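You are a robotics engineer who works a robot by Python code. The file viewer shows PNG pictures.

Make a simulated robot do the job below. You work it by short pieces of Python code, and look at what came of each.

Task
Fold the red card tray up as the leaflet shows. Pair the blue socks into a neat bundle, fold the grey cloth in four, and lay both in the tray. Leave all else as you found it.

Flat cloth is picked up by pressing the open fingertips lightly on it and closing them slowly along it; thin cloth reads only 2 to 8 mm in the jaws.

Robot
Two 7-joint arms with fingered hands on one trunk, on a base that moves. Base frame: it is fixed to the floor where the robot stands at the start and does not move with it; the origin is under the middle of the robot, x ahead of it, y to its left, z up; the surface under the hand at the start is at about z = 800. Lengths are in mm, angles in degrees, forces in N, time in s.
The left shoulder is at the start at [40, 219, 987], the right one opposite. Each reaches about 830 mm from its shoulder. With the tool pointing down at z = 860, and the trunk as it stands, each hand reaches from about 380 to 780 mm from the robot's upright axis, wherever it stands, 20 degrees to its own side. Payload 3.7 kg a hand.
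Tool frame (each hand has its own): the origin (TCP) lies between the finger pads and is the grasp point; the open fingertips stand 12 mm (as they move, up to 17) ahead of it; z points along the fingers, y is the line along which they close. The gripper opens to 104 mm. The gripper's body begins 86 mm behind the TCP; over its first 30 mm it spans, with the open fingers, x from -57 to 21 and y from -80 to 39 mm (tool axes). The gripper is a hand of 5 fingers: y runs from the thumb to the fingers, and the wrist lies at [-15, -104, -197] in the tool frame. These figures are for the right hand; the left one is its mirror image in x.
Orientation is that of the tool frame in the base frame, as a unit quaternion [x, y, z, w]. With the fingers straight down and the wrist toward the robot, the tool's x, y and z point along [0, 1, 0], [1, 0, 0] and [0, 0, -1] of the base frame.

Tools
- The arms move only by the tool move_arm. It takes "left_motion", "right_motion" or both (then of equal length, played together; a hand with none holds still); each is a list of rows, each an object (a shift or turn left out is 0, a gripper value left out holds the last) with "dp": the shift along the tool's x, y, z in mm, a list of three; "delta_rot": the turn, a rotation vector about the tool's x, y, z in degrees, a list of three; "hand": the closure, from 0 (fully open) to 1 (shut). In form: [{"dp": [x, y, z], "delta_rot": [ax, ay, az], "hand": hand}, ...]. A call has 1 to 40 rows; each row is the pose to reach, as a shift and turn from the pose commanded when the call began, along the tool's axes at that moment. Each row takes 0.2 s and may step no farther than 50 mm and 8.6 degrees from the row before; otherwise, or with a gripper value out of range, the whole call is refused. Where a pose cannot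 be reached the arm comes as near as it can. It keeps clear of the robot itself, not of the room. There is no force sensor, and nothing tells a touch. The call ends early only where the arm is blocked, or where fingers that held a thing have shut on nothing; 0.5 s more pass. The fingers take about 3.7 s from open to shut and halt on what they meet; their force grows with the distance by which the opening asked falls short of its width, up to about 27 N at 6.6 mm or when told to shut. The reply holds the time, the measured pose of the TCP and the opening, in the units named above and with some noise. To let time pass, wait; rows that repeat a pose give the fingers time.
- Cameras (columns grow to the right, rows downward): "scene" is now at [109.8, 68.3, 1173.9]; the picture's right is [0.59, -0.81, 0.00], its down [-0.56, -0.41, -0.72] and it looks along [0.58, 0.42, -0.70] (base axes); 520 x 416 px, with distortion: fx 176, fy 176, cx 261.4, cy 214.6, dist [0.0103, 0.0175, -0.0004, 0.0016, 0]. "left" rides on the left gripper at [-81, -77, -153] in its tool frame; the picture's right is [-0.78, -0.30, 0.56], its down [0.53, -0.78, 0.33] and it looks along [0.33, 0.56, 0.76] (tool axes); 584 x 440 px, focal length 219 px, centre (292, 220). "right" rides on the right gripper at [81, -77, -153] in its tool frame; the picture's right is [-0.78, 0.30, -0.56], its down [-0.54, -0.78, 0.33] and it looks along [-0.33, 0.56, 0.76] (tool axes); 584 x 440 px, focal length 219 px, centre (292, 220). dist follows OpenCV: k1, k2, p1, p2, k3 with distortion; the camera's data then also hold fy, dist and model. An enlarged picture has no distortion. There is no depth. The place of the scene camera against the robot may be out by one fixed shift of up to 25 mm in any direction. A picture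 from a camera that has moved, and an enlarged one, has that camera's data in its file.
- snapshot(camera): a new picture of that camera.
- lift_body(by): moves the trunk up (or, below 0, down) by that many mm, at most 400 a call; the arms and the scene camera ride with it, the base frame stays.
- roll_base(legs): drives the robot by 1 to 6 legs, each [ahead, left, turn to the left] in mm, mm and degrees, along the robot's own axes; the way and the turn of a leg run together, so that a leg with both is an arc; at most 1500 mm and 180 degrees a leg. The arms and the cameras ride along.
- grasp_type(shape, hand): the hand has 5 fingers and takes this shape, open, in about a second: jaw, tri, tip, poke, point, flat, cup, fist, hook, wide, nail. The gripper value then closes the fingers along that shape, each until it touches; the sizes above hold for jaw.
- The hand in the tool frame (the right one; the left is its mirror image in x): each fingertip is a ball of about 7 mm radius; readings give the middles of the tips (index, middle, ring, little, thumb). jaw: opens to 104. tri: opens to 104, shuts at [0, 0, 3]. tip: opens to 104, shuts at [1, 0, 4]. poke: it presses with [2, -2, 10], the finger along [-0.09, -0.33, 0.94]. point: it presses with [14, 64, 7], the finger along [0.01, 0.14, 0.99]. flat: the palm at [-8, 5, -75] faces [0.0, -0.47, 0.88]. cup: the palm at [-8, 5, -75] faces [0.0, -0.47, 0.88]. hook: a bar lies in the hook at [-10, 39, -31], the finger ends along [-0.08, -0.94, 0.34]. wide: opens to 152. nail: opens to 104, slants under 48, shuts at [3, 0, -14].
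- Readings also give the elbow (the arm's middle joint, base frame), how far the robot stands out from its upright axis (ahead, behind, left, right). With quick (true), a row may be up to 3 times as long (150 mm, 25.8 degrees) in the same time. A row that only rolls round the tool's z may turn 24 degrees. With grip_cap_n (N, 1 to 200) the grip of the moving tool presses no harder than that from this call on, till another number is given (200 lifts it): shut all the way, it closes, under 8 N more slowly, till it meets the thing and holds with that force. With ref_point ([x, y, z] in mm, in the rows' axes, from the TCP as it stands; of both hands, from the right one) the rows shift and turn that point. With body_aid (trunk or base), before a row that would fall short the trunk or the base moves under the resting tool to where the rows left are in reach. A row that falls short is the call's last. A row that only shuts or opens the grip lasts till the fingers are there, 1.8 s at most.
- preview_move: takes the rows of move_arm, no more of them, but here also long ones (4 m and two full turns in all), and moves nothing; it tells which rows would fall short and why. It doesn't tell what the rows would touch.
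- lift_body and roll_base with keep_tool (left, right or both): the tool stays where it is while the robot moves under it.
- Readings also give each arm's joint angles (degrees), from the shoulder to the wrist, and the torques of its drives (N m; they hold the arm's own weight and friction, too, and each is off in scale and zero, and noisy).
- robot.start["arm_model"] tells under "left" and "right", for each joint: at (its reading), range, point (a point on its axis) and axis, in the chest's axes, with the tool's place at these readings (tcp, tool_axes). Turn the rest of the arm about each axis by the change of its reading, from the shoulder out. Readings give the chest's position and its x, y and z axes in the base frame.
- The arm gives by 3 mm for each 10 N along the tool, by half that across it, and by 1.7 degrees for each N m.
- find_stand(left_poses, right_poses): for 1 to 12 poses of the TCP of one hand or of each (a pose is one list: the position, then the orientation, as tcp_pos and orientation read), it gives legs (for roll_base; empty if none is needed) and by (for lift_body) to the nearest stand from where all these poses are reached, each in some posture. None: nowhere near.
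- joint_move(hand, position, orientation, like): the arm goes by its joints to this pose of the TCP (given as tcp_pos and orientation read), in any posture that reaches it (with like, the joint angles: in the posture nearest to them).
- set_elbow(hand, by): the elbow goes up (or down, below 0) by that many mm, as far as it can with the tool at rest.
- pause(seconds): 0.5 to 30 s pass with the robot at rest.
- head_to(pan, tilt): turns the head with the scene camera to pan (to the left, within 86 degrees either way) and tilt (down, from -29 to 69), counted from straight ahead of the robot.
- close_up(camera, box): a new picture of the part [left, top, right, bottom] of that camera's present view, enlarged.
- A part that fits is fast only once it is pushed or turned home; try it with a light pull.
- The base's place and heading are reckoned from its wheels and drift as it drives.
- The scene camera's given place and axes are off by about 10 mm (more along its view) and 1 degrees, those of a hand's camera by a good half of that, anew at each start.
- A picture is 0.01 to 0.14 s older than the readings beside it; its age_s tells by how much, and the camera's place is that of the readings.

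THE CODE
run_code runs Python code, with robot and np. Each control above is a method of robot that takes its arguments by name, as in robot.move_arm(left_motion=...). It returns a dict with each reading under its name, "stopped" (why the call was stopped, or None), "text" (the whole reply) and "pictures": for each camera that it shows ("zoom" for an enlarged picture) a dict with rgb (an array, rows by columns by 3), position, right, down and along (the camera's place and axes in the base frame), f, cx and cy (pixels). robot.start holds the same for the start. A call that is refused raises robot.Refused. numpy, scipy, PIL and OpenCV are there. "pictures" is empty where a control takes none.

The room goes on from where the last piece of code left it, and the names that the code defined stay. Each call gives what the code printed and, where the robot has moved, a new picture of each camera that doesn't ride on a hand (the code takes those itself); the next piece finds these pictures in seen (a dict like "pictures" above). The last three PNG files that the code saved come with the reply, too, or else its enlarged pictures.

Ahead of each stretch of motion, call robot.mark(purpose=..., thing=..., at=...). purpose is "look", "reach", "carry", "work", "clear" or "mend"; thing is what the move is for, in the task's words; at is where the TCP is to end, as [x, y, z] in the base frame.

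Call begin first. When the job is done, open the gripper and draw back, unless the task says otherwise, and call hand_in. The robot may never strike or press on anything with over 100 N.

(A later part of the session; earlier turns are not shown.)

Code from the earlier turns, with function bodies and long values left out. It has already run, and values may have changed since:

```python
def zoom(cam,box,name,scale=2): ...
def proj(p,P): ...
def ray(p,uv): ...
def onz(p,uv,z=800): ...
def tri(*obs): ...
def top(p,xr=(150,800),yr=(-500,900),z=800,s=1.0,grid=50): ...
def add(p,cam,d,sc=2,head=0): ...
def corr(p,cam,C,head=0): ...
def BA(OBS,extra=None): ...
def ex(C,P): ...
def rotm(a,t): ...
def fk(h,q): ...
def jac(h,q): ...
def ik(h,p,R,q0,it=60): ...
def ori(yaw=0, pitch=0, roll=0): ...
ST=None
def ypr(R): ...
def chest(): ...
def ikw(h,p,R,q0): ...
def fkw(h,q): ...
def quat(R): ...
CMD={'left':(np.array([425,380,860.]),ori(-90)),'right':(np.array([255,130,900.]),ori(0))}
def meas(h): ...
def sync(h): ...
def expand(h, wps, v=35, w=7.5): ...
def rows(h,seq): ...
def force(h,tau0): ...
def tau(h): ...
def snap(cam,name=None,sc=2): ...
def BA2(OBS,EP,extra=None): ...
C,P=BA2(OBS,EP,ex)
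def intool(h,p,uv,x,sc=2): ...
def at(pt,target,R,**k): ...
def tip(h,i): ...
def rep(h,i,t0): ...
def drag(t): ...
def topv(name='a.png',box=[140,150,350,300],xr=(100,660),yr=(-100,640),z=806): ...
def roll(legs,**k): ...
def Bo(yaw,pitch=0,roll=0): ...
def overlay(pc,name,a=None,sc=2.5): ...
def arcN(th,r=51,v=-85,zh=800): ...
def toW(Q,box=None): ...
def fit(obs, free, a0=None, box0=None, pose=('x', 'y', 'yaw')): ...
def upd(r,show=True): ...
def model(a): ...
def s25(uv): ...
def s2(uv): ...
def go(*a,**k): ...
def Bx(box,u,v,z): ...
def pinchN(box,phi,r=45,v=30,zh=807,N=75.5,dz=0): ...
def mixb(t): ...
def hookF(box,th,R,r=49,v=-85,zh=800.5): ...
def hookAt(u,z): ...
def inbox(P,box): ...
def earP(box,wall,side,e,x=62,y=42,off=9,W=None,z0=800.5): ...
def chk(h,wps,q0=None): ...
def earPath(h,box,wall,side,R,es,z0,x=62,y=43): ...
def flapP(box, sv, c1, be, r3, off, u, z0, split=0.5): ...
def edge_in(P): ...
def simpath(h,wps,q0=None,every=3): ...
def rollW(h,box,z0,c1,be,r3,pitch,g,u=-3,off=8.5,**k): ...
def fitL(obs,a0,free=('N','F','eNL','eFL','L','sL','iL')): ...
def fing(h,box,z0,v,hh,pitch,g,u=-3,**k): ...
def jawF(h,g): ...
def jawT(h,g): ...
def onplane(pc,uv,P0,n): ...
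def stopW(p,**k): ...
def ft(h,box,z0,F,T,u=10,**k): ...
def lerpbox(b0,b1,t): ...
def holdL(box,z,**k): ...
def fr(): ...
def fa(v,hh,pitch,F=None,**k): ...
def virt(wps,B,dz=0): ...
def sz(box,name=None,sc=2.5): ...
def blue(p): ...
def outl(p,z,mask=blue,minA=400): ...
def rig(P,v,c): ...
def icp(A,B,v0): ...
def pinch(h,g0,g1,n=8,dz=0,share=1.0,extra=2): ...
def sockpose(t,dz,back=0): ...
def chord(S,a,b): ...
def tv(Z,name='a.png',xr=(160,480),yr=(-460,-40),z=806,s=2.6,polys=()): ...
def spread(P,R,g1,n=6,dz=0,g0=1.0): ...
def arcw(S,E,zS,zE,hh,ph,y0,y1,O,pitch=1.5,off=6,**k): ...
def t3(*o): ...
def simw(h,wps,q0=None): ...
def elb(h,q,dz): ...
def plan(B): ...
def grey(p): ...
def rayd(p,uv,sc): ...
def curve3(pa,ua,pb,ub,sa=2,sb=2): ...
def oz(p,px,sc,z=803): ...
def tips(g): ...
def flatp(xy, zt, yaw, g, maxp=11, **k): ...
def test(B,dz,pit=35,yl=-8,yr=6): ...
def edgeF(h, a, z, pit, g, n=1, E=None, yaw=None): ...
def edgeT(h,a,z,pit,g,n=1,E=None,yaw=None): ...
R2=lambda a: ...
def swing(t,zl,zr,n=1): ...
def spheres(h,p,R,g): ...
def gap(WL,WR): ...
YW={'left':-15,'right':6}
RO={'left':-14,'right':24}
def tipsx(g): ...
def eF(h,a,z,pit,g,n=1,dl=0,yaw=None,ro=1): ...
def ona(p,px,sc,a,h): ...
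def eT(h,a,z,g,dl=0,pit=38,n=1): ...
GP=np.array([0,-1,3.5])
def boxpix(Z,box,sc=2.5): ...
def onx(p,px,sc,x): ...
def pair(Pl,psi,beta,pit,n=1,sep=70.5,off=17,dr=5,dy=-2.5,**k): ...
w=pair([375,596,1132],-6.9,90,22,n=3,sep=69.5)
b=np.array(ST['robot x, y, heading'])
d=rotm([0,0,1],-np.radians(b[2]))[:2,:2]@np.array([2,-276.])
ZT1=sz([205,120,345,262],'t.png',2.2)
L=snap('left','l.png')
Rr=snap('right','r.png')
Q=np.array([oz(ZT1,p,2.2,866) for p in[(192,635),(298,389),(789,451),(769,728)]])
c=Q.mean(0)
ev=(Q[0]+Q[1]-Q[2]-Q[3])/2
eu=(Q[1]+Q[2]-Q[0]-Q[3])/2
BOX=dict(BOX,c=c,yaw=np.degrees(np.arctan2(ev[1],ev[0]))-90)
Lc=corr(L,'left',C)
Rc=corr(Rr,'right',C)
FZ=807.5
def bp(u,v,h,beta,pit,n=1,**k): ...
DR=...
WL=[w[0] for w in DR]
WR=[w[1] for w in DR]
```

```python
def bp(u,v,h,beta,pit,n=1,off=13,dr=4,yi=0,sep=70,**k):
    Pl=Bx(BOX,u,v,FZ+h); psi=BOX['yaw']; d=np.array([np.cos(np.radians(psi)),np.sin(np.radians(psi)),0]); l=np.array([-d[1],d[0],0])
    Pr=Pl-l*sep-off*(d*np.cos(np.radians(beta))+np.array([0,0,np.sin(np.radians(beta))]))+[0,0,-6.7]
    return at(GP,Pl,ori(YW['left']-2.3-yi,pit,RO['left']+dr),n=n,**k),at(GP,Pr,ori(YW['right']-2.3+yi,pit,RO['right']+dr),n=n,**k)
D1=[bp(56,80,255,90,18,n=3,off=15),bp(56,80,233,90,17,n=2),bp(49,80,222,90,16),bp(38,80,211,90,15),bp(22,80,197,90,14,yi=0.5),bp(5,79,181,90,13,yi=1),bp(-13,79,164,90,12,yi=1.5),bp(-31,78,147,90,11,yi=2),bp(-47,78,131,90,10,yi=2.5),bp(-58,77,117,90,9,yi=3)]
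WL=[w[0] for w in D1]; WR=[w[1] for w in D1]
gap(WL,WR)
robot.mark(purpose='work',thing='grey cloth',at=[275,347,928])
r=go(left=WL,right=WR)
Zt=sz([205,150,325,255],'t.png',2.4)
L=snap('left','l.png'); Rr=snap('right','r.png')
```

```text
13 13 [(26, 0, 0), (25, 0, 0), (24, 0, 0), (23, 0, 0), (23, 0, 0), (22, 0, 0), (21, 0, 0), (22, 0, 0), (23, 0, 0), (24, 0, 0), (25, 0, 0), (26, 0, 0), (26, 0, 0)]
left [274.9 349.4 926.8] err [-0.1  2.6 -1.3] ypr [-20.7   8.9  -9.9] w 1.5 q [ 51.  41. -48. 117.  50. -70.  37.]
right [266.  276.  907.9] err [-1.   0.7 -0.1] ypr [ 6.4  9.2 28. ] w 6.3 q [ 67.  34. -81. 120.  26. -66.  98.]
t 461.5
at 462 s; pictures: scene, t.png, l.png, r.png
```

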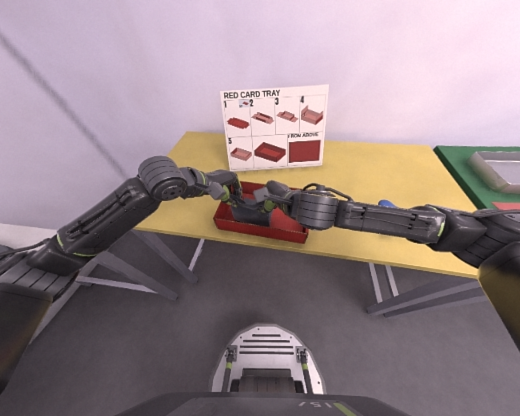

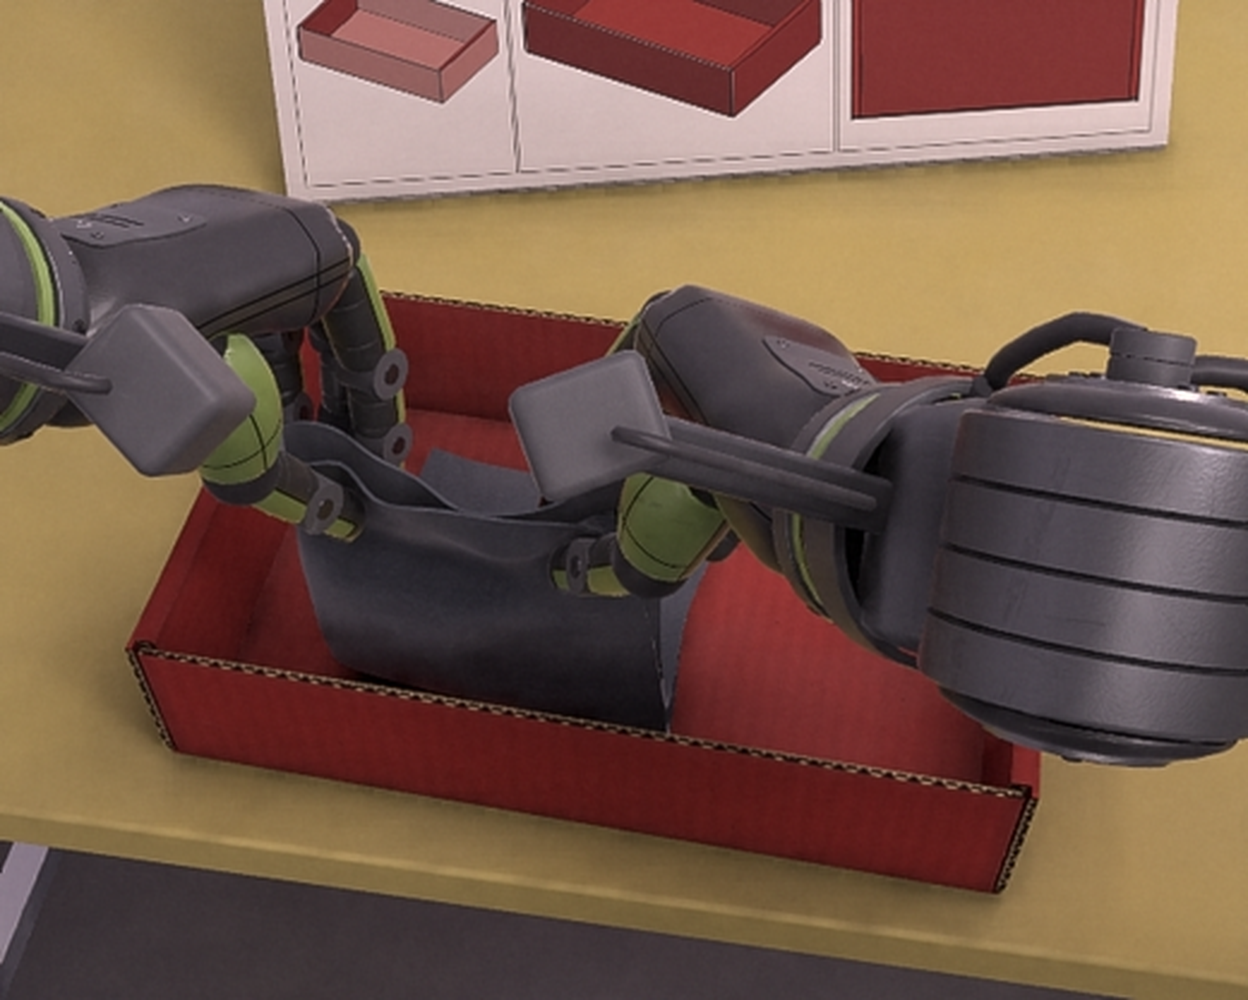

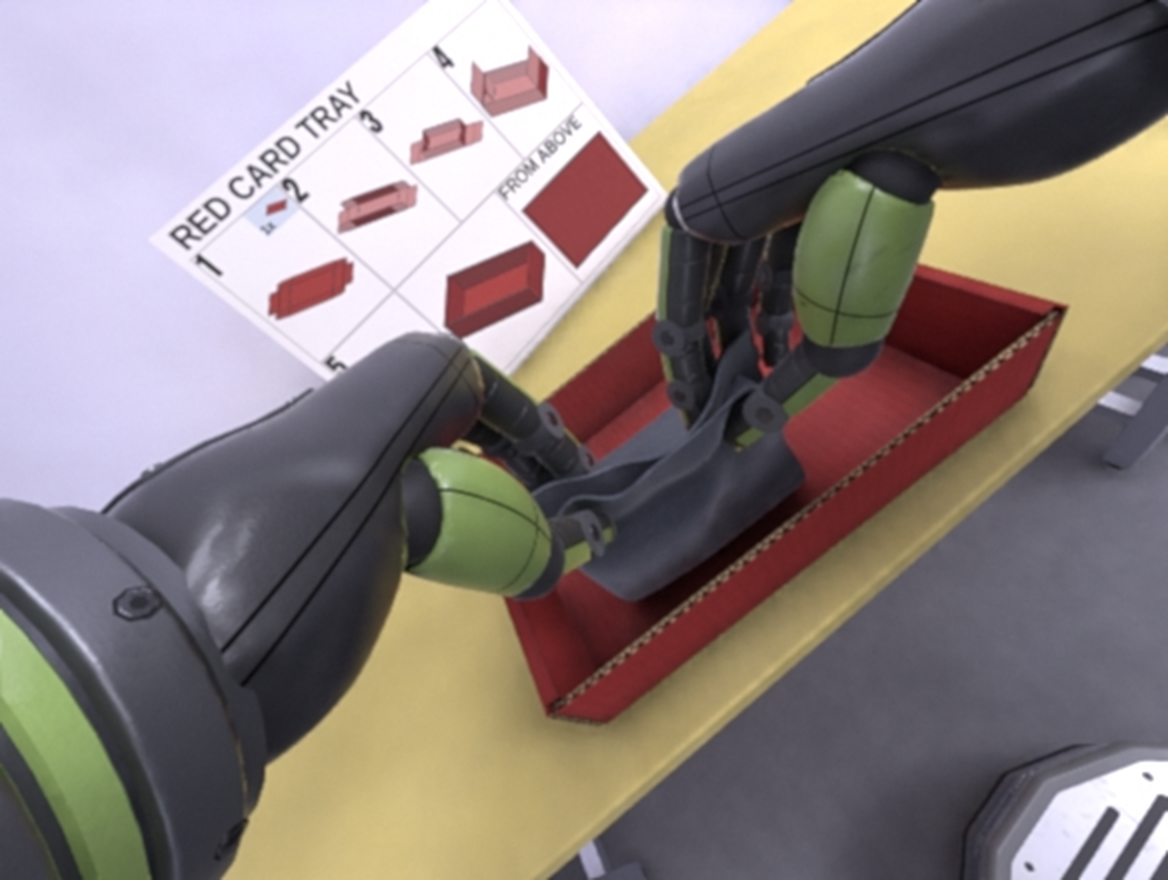

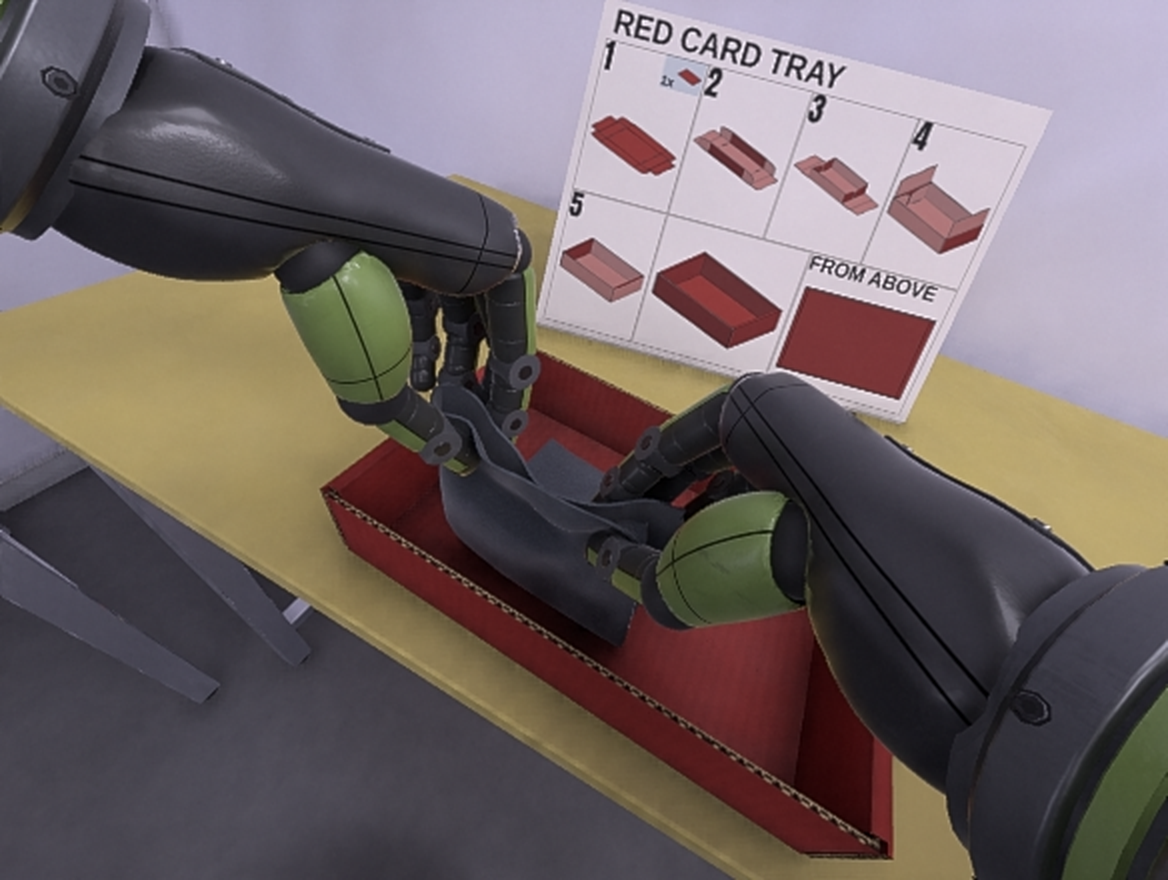

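```python
Lc=corr(L,'left',C); Rc=corr(Rr,'right',C)
B2=lambda p,px,sc,z: inbox(np.r_[oz(p,px,sc,z),z],BOX)
print('far fold corner',inbox(t3((Zt,(434,449),2.4),(Rc,(553,439),2)),BOX),B2(Zt,(434,449),2.4,812),'edge',B2(Zt,(525,473),2.4,810),B2(Rc,(602,472),2,805),'Lcam',B2(Lc,(598,463),2,812),B2(Lc,(672,408),2,812))
print('open side',B2(Zt,(700,575),2.4,808),B2(Zt,(678,680),2.4,808),'bend',inbox(t3((Lc,(803,482),2),(Rc,(622,645),2)),BOX),inbox(t3((Zt,(345,668),2.4),(Lc,(635,600),2)),BOX))
z1=zoom('right',[250,200,370,300],'zr.png',2); z2=zoom('left',[285,160,410,260],'zl.png',2)
```

```text
far fold corner [ 69.5  93.5 800. ] [ 62.5  91.  812. ] edge [ 58.2  51.9 810. ] [ 56.5  39.9 805. ] Lcam [ 64.4  65.4 812. ] [ 61.   -6.7 812. ]
open side [ 20.8 -26.  808. ] [-29.6 -26.1 808. ] bend [-48.9 -30.1 799. ] [-31.4 103.9 785. ]
at 462 s; pictures: zr.png, zl.png
```

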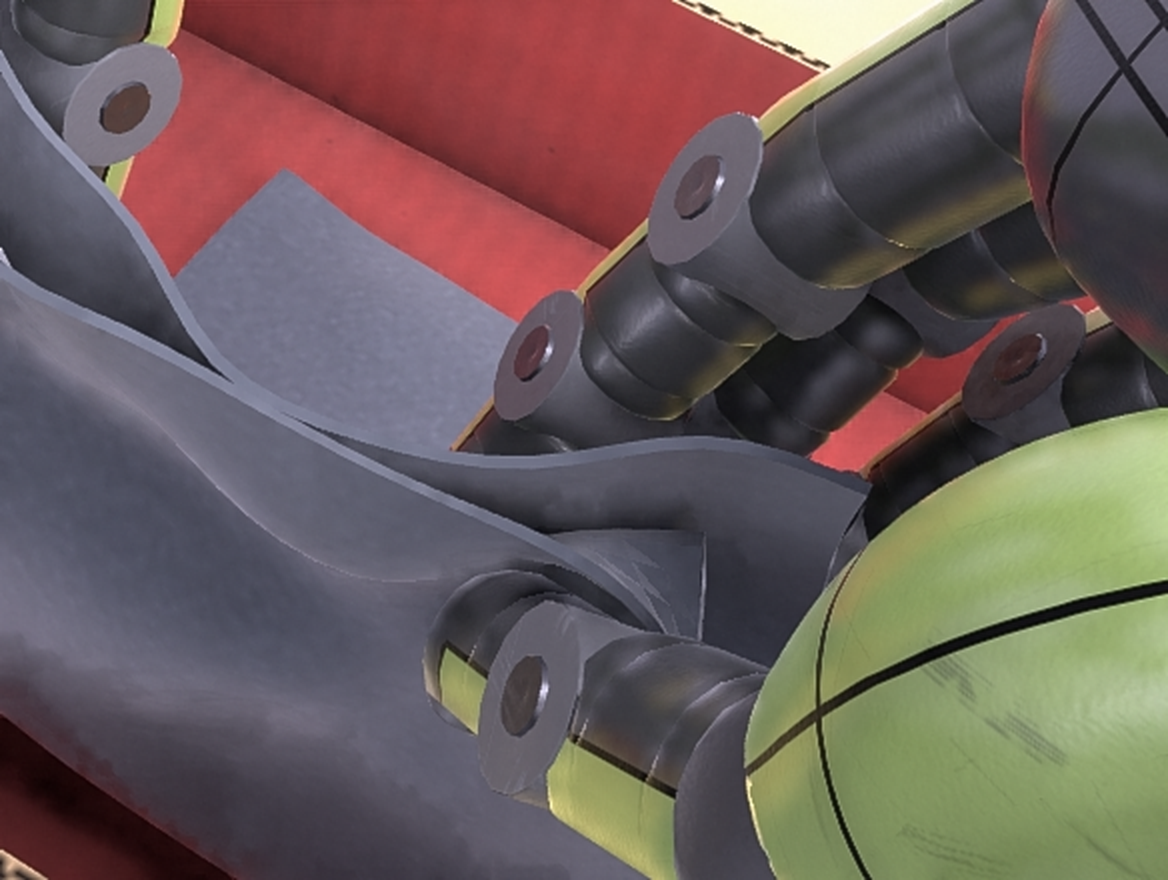

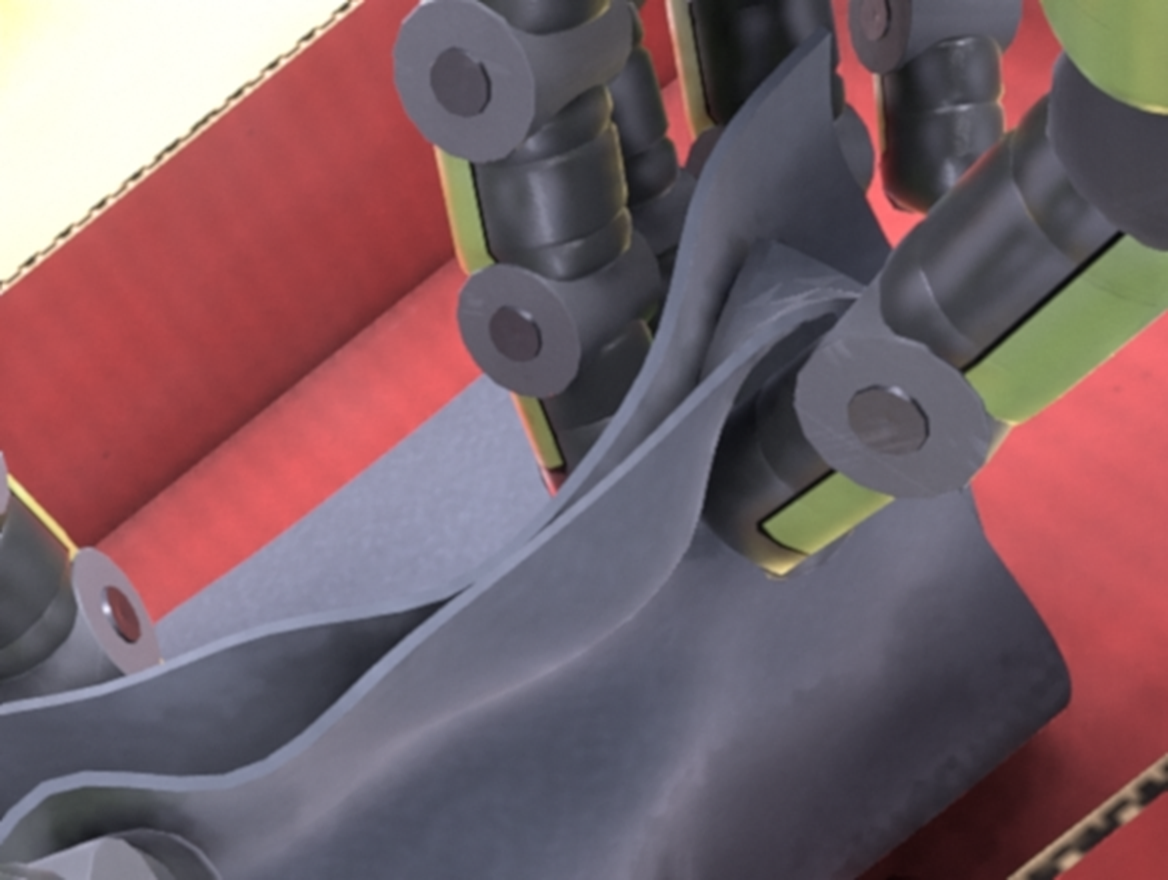

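```python
D2=[bp(-53,75,107,85,8,yi=3.5),bp(-40,74,95,75,6,yi=4),bp(-26,73,81,65,4.5,off=12,yi=4.5),bp(-12,72,66,55,3,off=11,yi=5,dr=3.5),bp(2,71.5,52,45,1.5,off=10,yi=5.5,dr=3),bp(14,71,39,35,0,off=9,yi=6,dr=2.5)]
WL=[w[0] for w in D2]; WR=[w[1] for w in D2]
gap(WL,WR)
r=go(left=WL,right=WR)
Zt=sz([210,165,315,250],'t.png',2.4)
L=snap('left','l.png'); Rr=snap('right','r.png')
for h in CMD: print(h,inbox(meas(h)[0]+meas(h)[1]@GP,BOX),[inbox(tip(h,i),BOX).round() for i in (2,3)])
```

```text
6 6 [(27, 0, 0), (25, 0, 0), (25, 0, 0), (23, 0, 0), (22, 0, 0), (21, 0, 0)]
left [346.5 334.  848.5] err [ 0.1  1.7 -1.4] ypr [-23.5  -0.2 -11.4] w 1.5 q [ 55.  29. -55.  88.  57. -65.  22.]
right [330.2 262.7 838.1] err [-0.8  0.7  0.3] ypr [ 9.9  0.  26.6] w 6.3 q [ 68.  32. -85.  98.  43. -49.  81.]
t 463.2
left [ 13.9  72.7 845.1] [array([ 24.,  99., 843.]), array([ 31., 114., 852.])]
right [  5.8   1.6 835. ] [array([ 18., -23., 825.]), array([ 24., -40., 830.])]
at 463 s; pictures: scene, t.png, l.png, r.png
```

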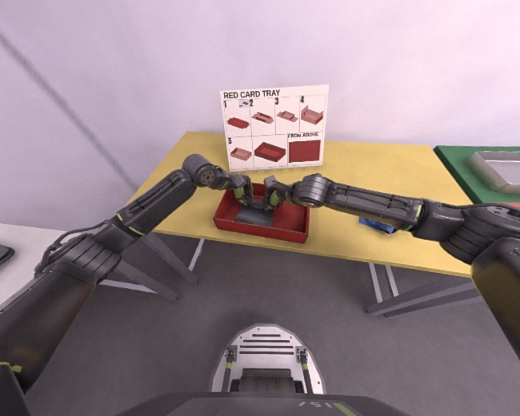

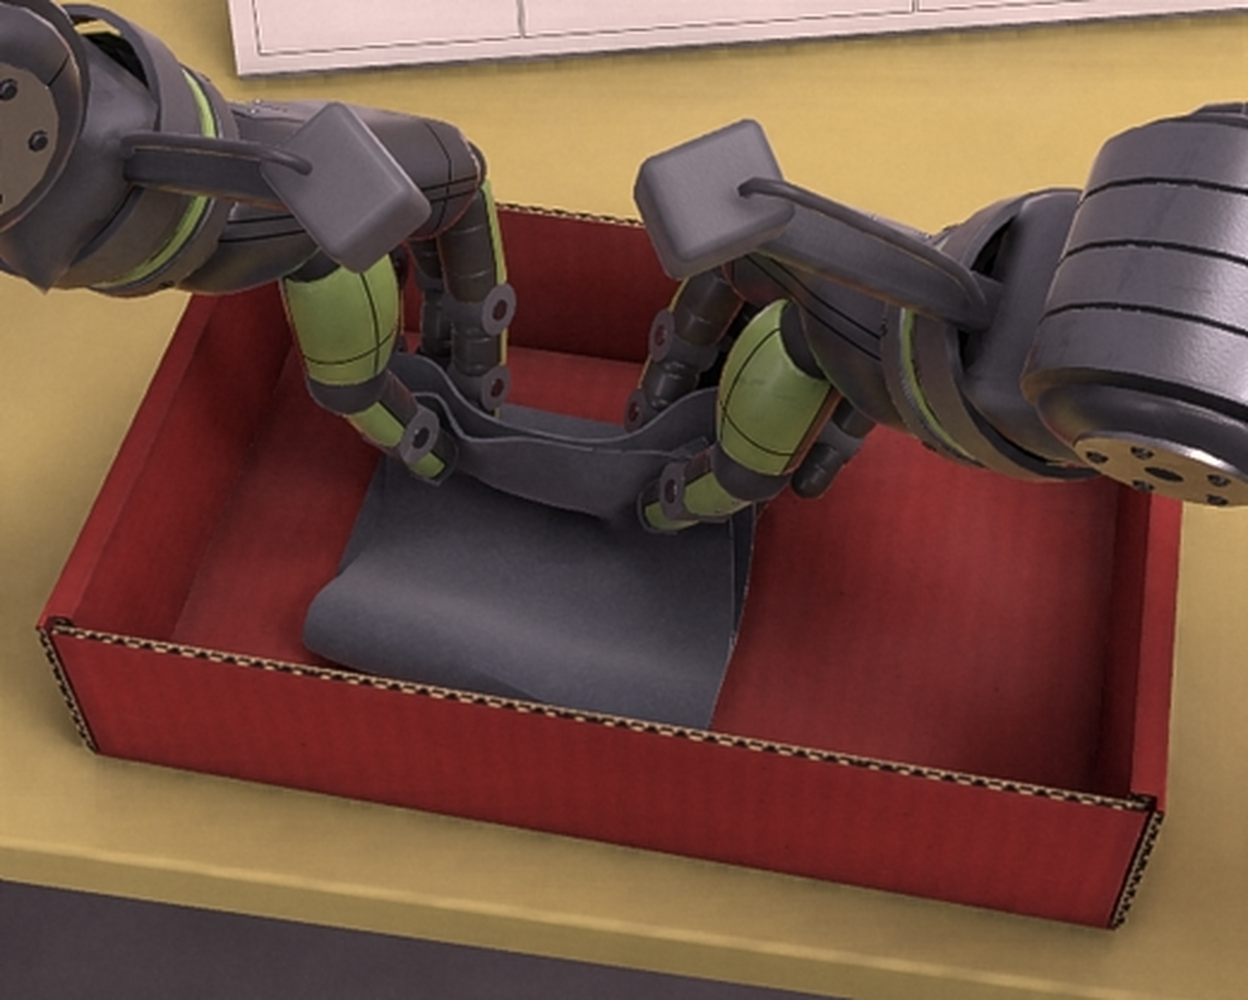

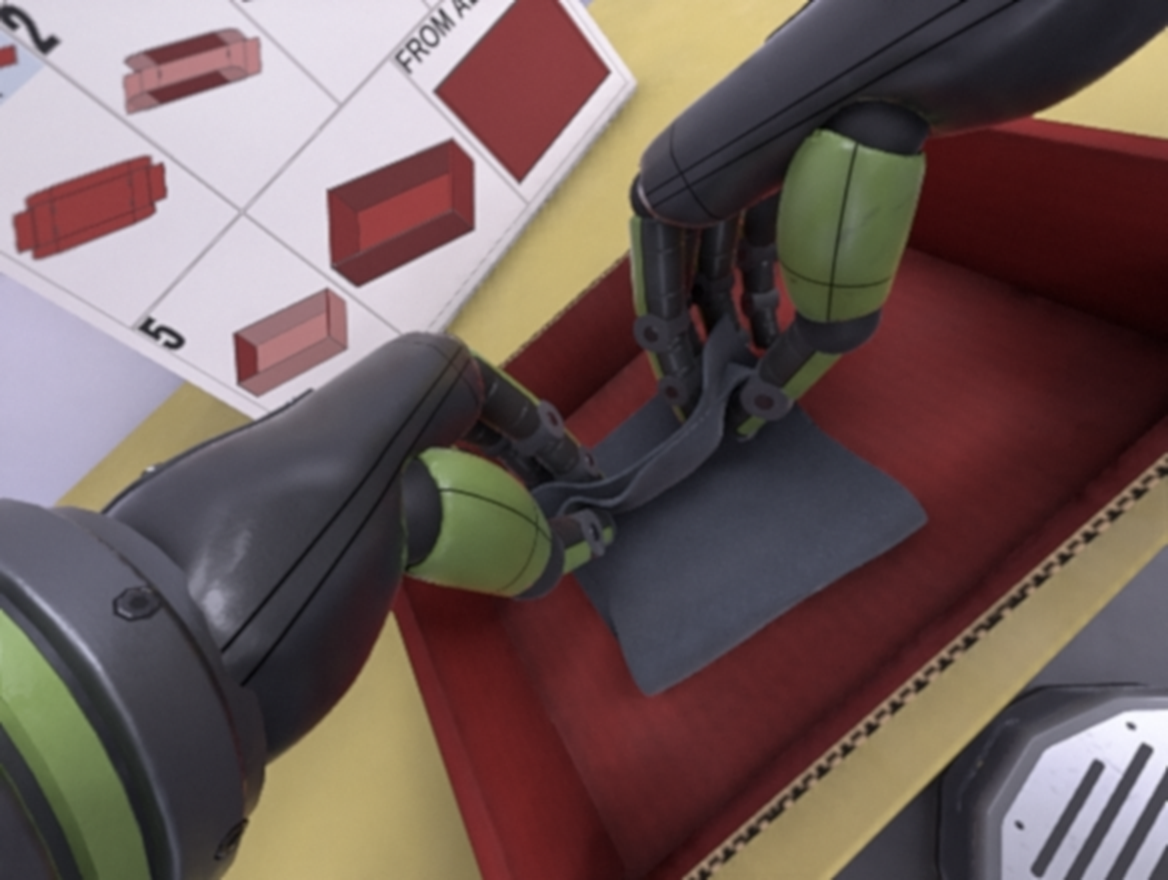

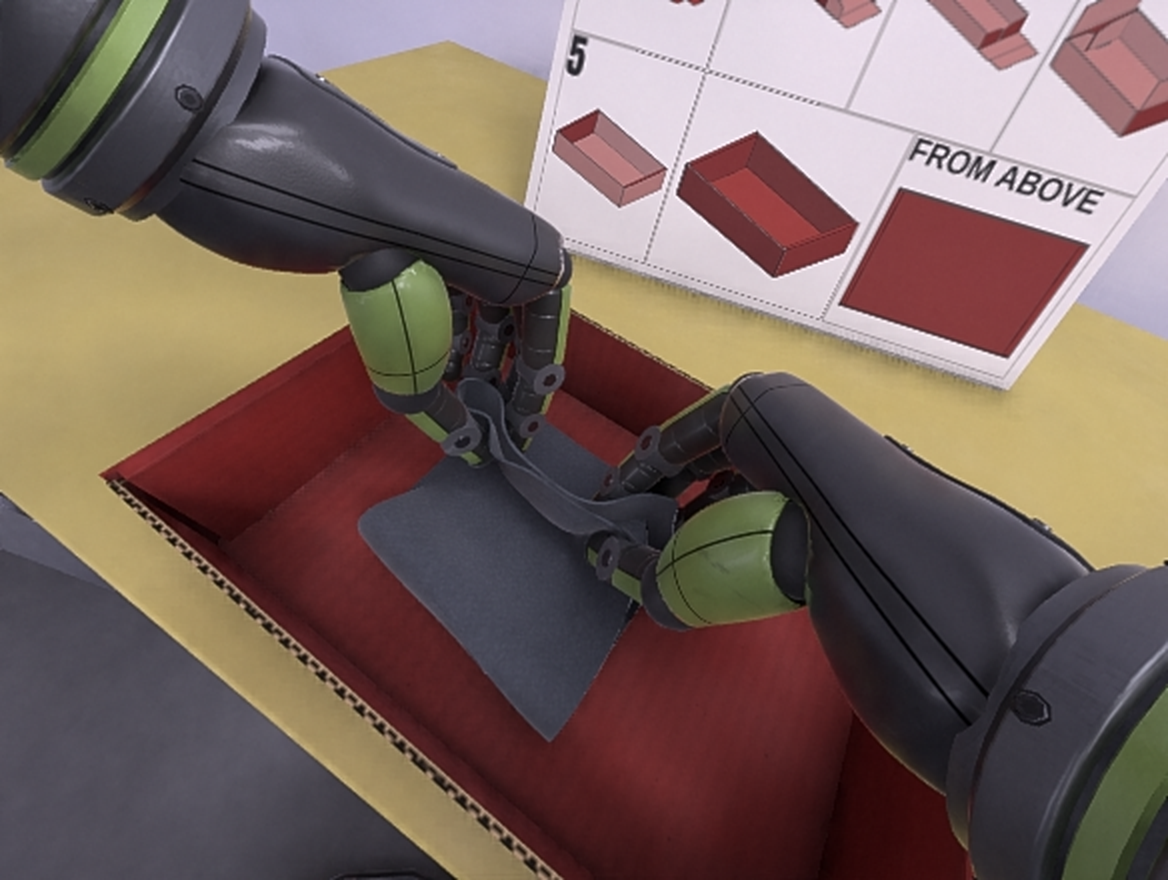

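```python
Lc=corr(L,'left',C); Rc=corr(Rr,'right',C)
print('far edge',B2(Zt,(560,415),2.4,810),'apex',inbox(t3((Lc,(926,520),2),(Rc,(551,741),2)),BOX),inbox(t3((Lc,(650,695),2),(Rc,(360,522),2)),BOX))
D3=[bp(20,71,31,20,-4,off=8,yi=4,dr=0.5,sep=71),bp(23,71,25,10,-8,off=7,yi=3,dr=-1,sep=72,n=2)]
D3=[(at(GP,w[0]['p']+w[0]['R']@GP,ori(YW['left']-2.3-yi,pt,-11),n=w[0]['n']),w[1]) for w,yi,pt in zip(D3,(4,3),(-4,-8))]
WL=[w[0] for w in D3]; WR=[w[1] for w in D3]
gap(WL,WR)
for h,w in(('left',WL[-1]),('right',WR[-1])):
    print(h,[inbox(w['p']+w['R']@np.array(t),BOX).round() for t in ST[h+'_fingertips']])
r=go(left=WL,right=WR)
Zt=sz([225,175,295,235],'t.png',2.2)
z1=zoom('right',[200,170,380,310],'zr.png',2); z2=zoom('left',[255,140,435,280],'zl.png',2)
```

```text
far edge [ 57.2  41.7 810. ] apex [-64.1 -28.9 804. ] [-45.9  99.1 810. ]
3 3 [(3, 0, 0), (-3, 0, 0), (-9, 0, 0)]
left [array([ 27.,  63., 831.]), array([ 31.,  80., 829.]), array([ 32.,  98., 830.]), array([ 39., 113., 839.]), array([ 18.,  72., 834.])]
right [array([ 23.,   7., 825.]), array([ 27.,  -9., 819.]), array([ 26., -27., 816.]), array([ 31., -44., 821.]), array([ 10.,  -3., 828.])]
left [355.7 332.7 834.5] err [-0.1  1.5 -1.3] ypr [-20.5  -8.3 -10.8] w 1.5 q [ 59.  24. -57.  79.  57. -71.  22.]
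right [339.6 259.6 828.2] err [-0.9  0.5  0.6] ypr [ 6.7 -8.2 22.7] w 6.3 q [ 71.  28. -85.  90.  53. -56.  77.]
t 464.3
at 464 s; pictures: scene, t.png, zr.png, zl.png
```

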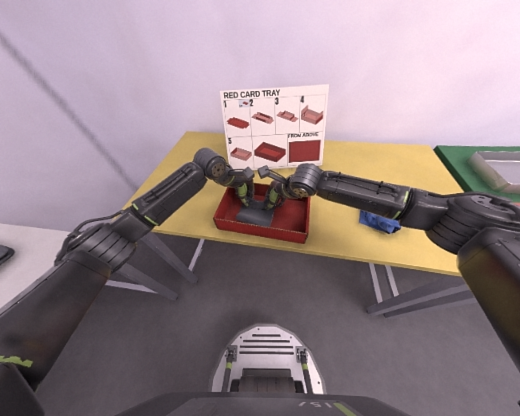

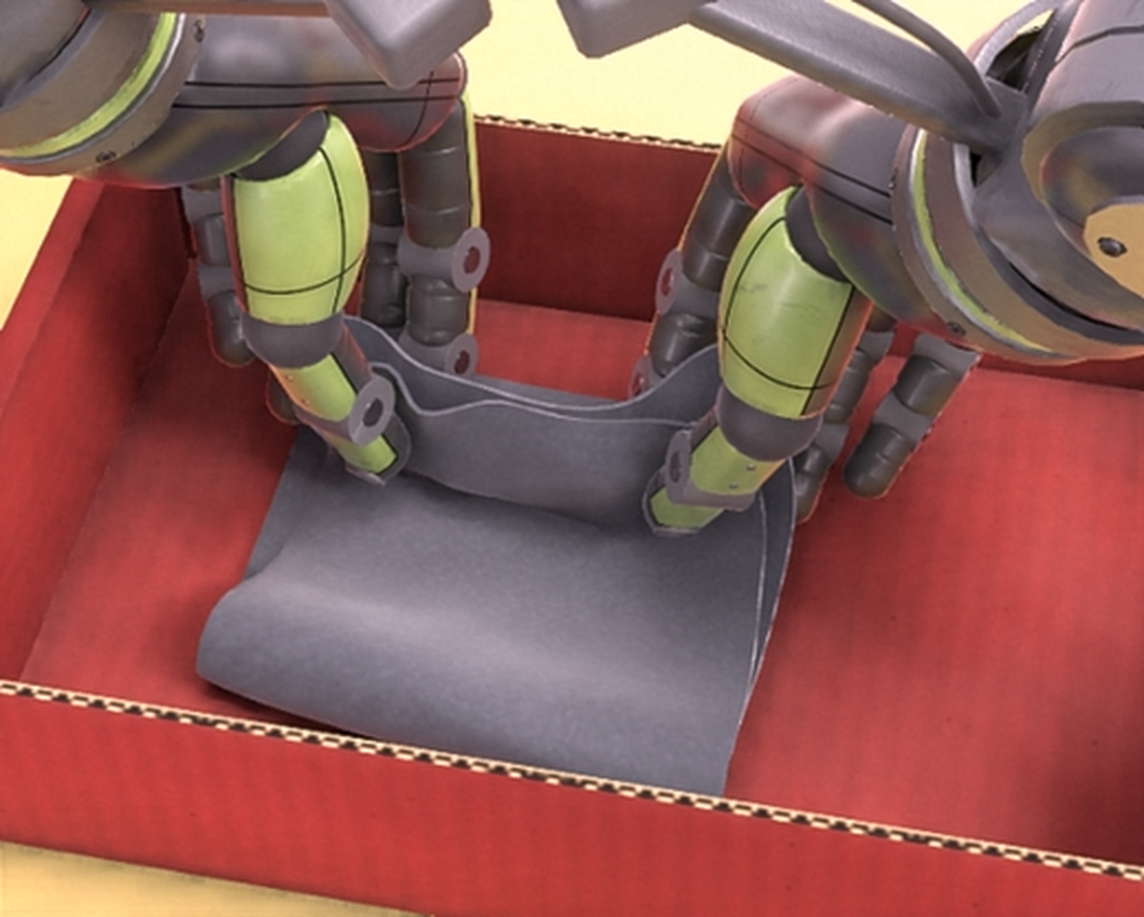

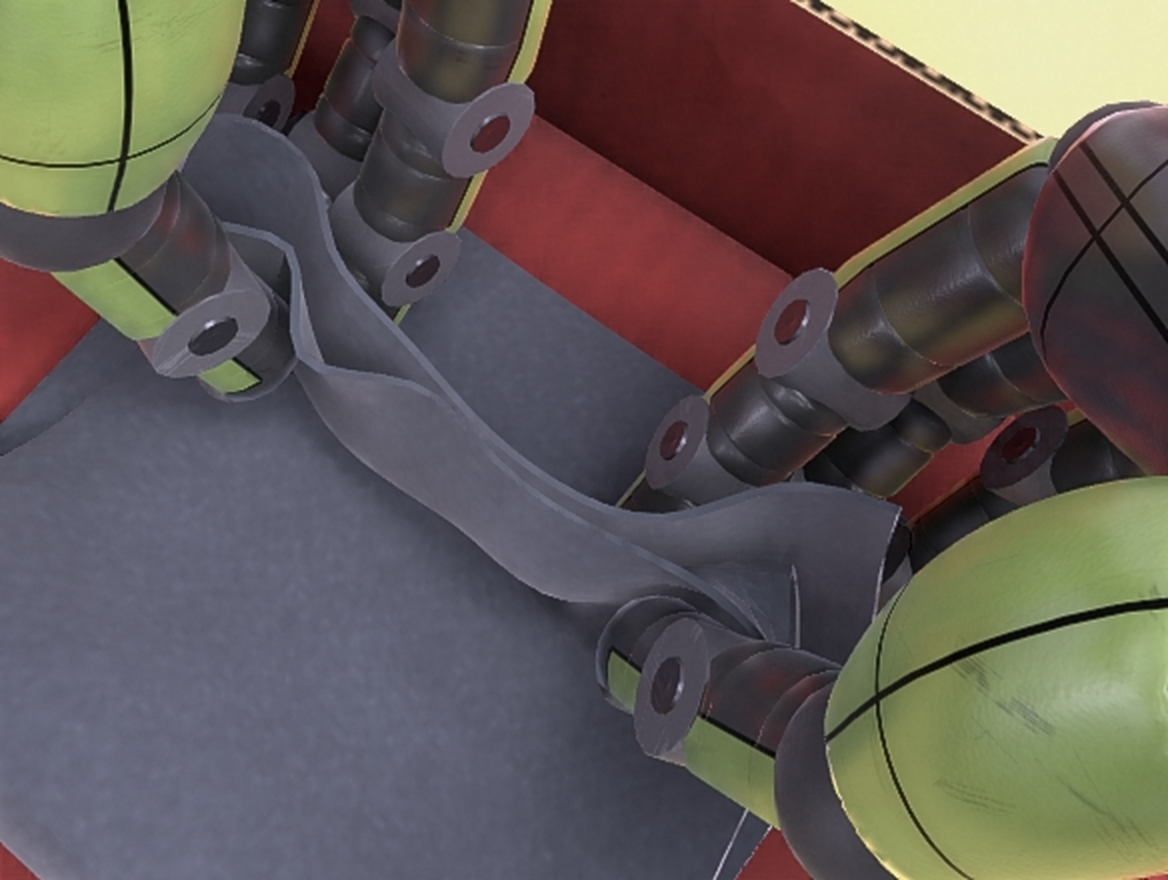

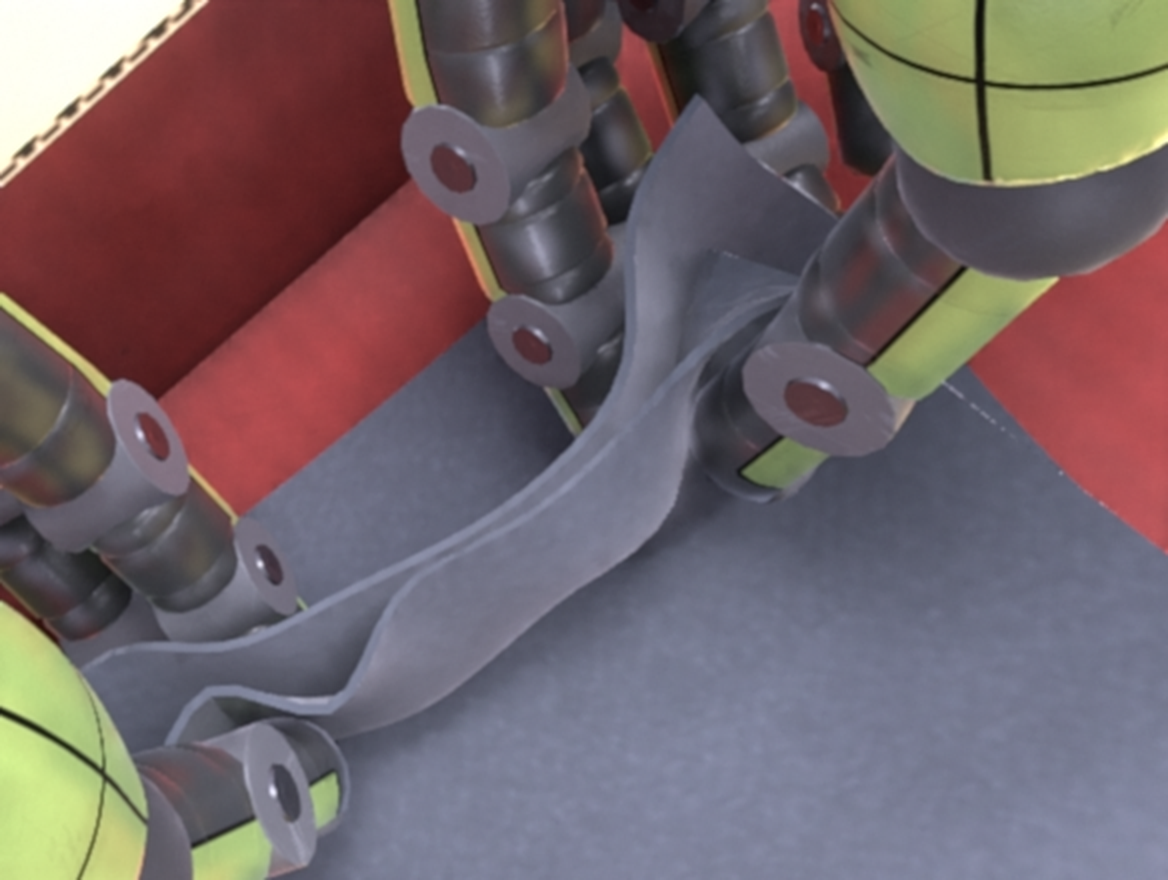

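```python
W={}
for h,u0,v0,z0,k,ro in(('left',18,71,835,22/25,-11),('right',11,-3,827.5,27/25,23)):
    w=[]
    for du,dh,pt,g,yi in[(0,0,-7,0.95,3),(0,0,-5,0.90,2.5),(2,-1,-2,0.85,2),(7,-2,3,0.84,1),(13,-2,8,0.84,0),(19,-1.5,12,0.85,0),(24,2,14,0.85,0),(25,15,14,0.85,0),(22,45,12,0.82,0),(16,70,10,0.77,0)]:
        R=ori(YW[h]-2.3+(yi if h=='right' else -yi),pt,ro)
        w.append(at(tipsx(g)[1],Bx(BOX,u0+du*k,v0,z0+dh),R,g=g,n=1))
    W[h]=w
    s=1 if h=='right' else -1
    print(h,[max(inbox(x['p']+x['R']@np.array([s*a,tipsx(x['g'])[0][1]+b,c]),BOX)[0]+9 for a,b,c in[(-11,0,4),(-28,0,0),(-43,2,-12),(-11,9,-14),(-11,18,-35)]).round() for x in w])
gap(W['left'],W['right'])
robot.mark(purpose='clear',thing='grey cloth',at=[378,325,910])
r=go(left=W['left'],right=W['right'])
Zt=sz([215,170,315,245],'t.png',2.4)
z1=zoom('right',[160,190,400,400],'zr.png',2); z2=zoom('left',[240,150,480,360],'zl.png',2)
```

```text
left [np.float64(75.0), np.float64(78.0), np.float64(82.0), np.float64(84.0), np.float64(86.0), np.float64(88.0), np.float64(91.0), np.float64(91.0), np.float64(93.0), np.float64(94.0)]
right [np.float64(69.0), np.float64(72.0), np.float64(77.0), np.float64(80.0), np.float64(84.0), np.float64(87.0), np.float64(91.0), np.float64(92.0), np.float64(93.0), np.float64(92.0)]
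10 10 [(-11, 0, 0), (-10, 0, 0), (-9, 0, 0), (-5, 0, 0), (-2, 0, 0), (2, 0, 0), (4, 0, 0), (4, 0, 0), (1, 0, 0), (-1, 0, 0)]
left [381.9 326.6 909.6] err [ 0.2  1.9 -1.1] ypr [-17.3   9.7 -11.1] w 23.7 q [ 57.  28. -52.  91.  48. -63.  29.]
right [369.  257.6 903.3] err [-1.1  0.3  0.2] ypr [ 3.5 10.  23. ] w 23.1 q [ 73.  31. -82. 101.  33. -58.  88.]
t 466.9
at 467 s; pictures: scene, t.png, zr.png, zl.png
```

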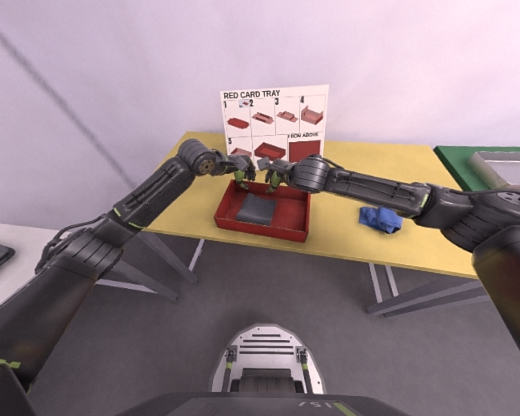

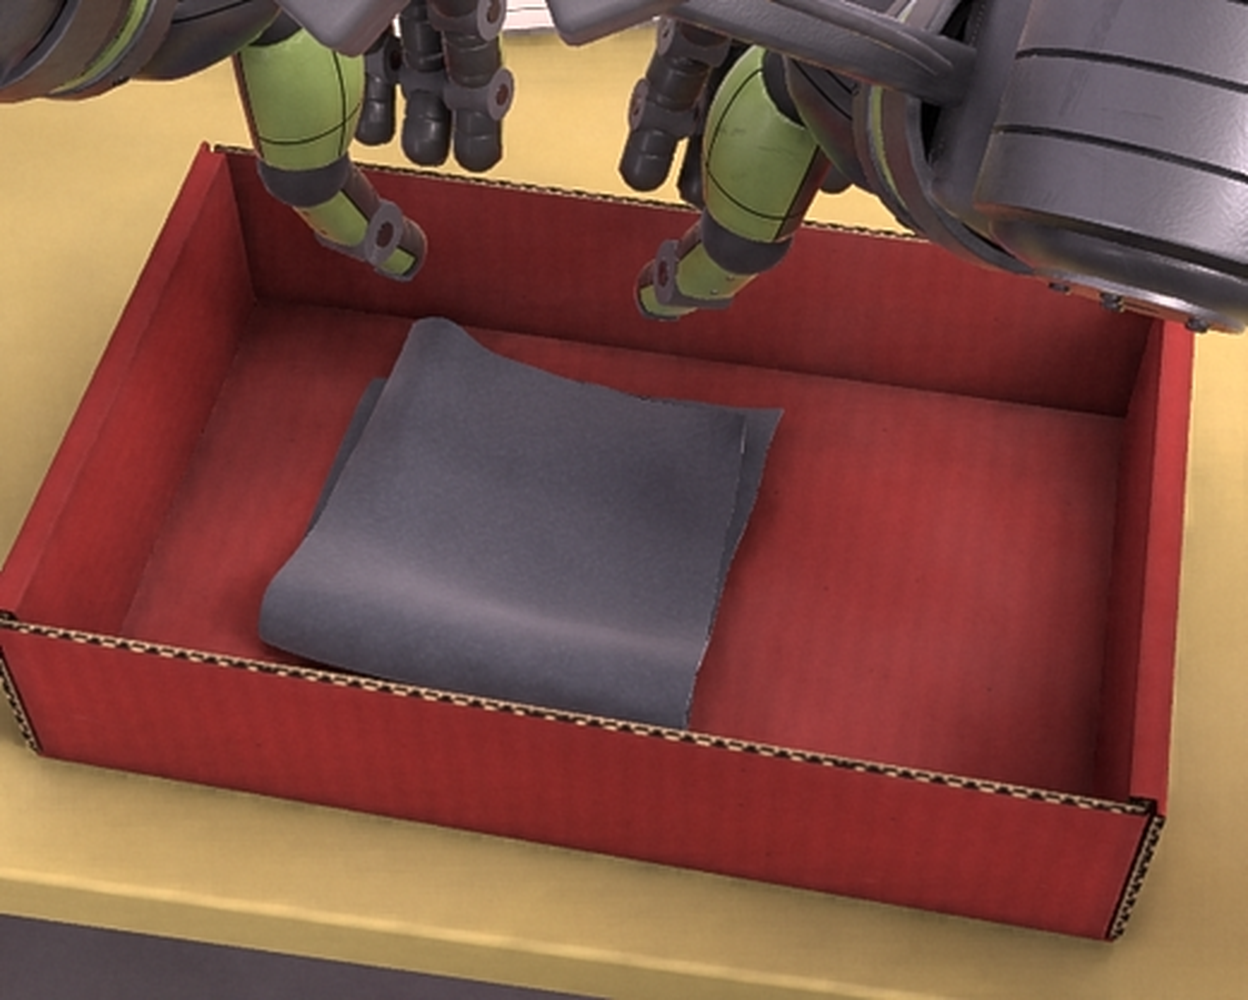

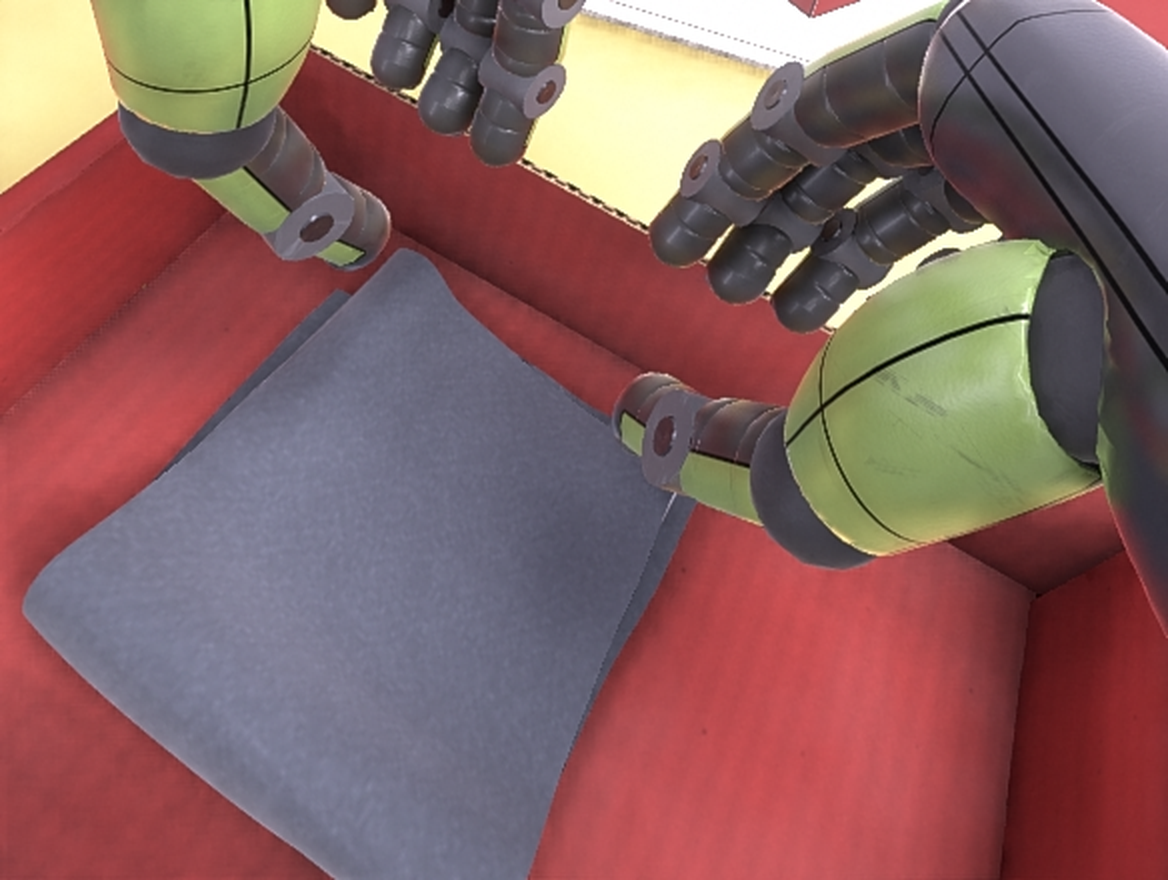

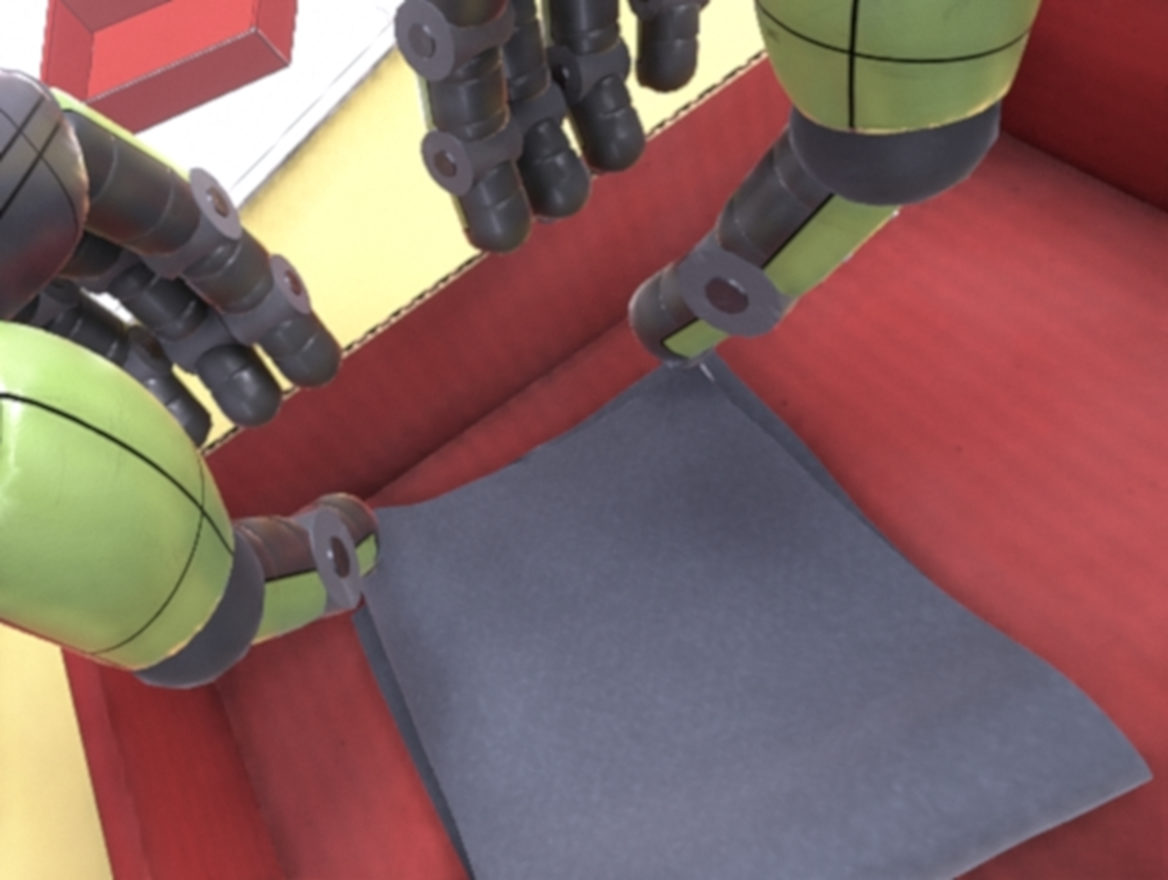

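```python
z1c=corr(z1,'right',C)
print('top fold corner',inbox(t3((Zt,(430,318),2.4),(z1c,(408,250),2)),BOX),'bot fold corner',inbox(t3((Zt,(374,379),2.4),(z1c,(337,291),2)),BOX),'open corner',B2(Zt,(783,409),2.4,812),'near right',B2(Zt,(688,720),2.4,812),'near left',inbox(t3((Zt,(262,620),2.4),(z1c,(24,603),2)),BOX))
print([inbox(np.r_[oz(Zt,p,2.4,866),866],BOX) for p in[(18,622),(228,153),(1137,803)]])
Zs=sz([345,185,415,245],'s.png',2.2)
Rr=snap('right','r.png')
```

```text
top fold corner [ 69.8  74.4 832. ] bot fold corner [ 56.   88.9 817. ] open corner [ 71.3 -36.2 812. ] near right [-47.1 -27.5 812. ] near left [-46.2  93.  827. ]
[array([-85.7, 140.9, 866. ]), array([ 95. , 140.5, 866. ]), array([ -86.2, -141.7,  866. ])]
at 467 s; pictures: s.png, r.png
```

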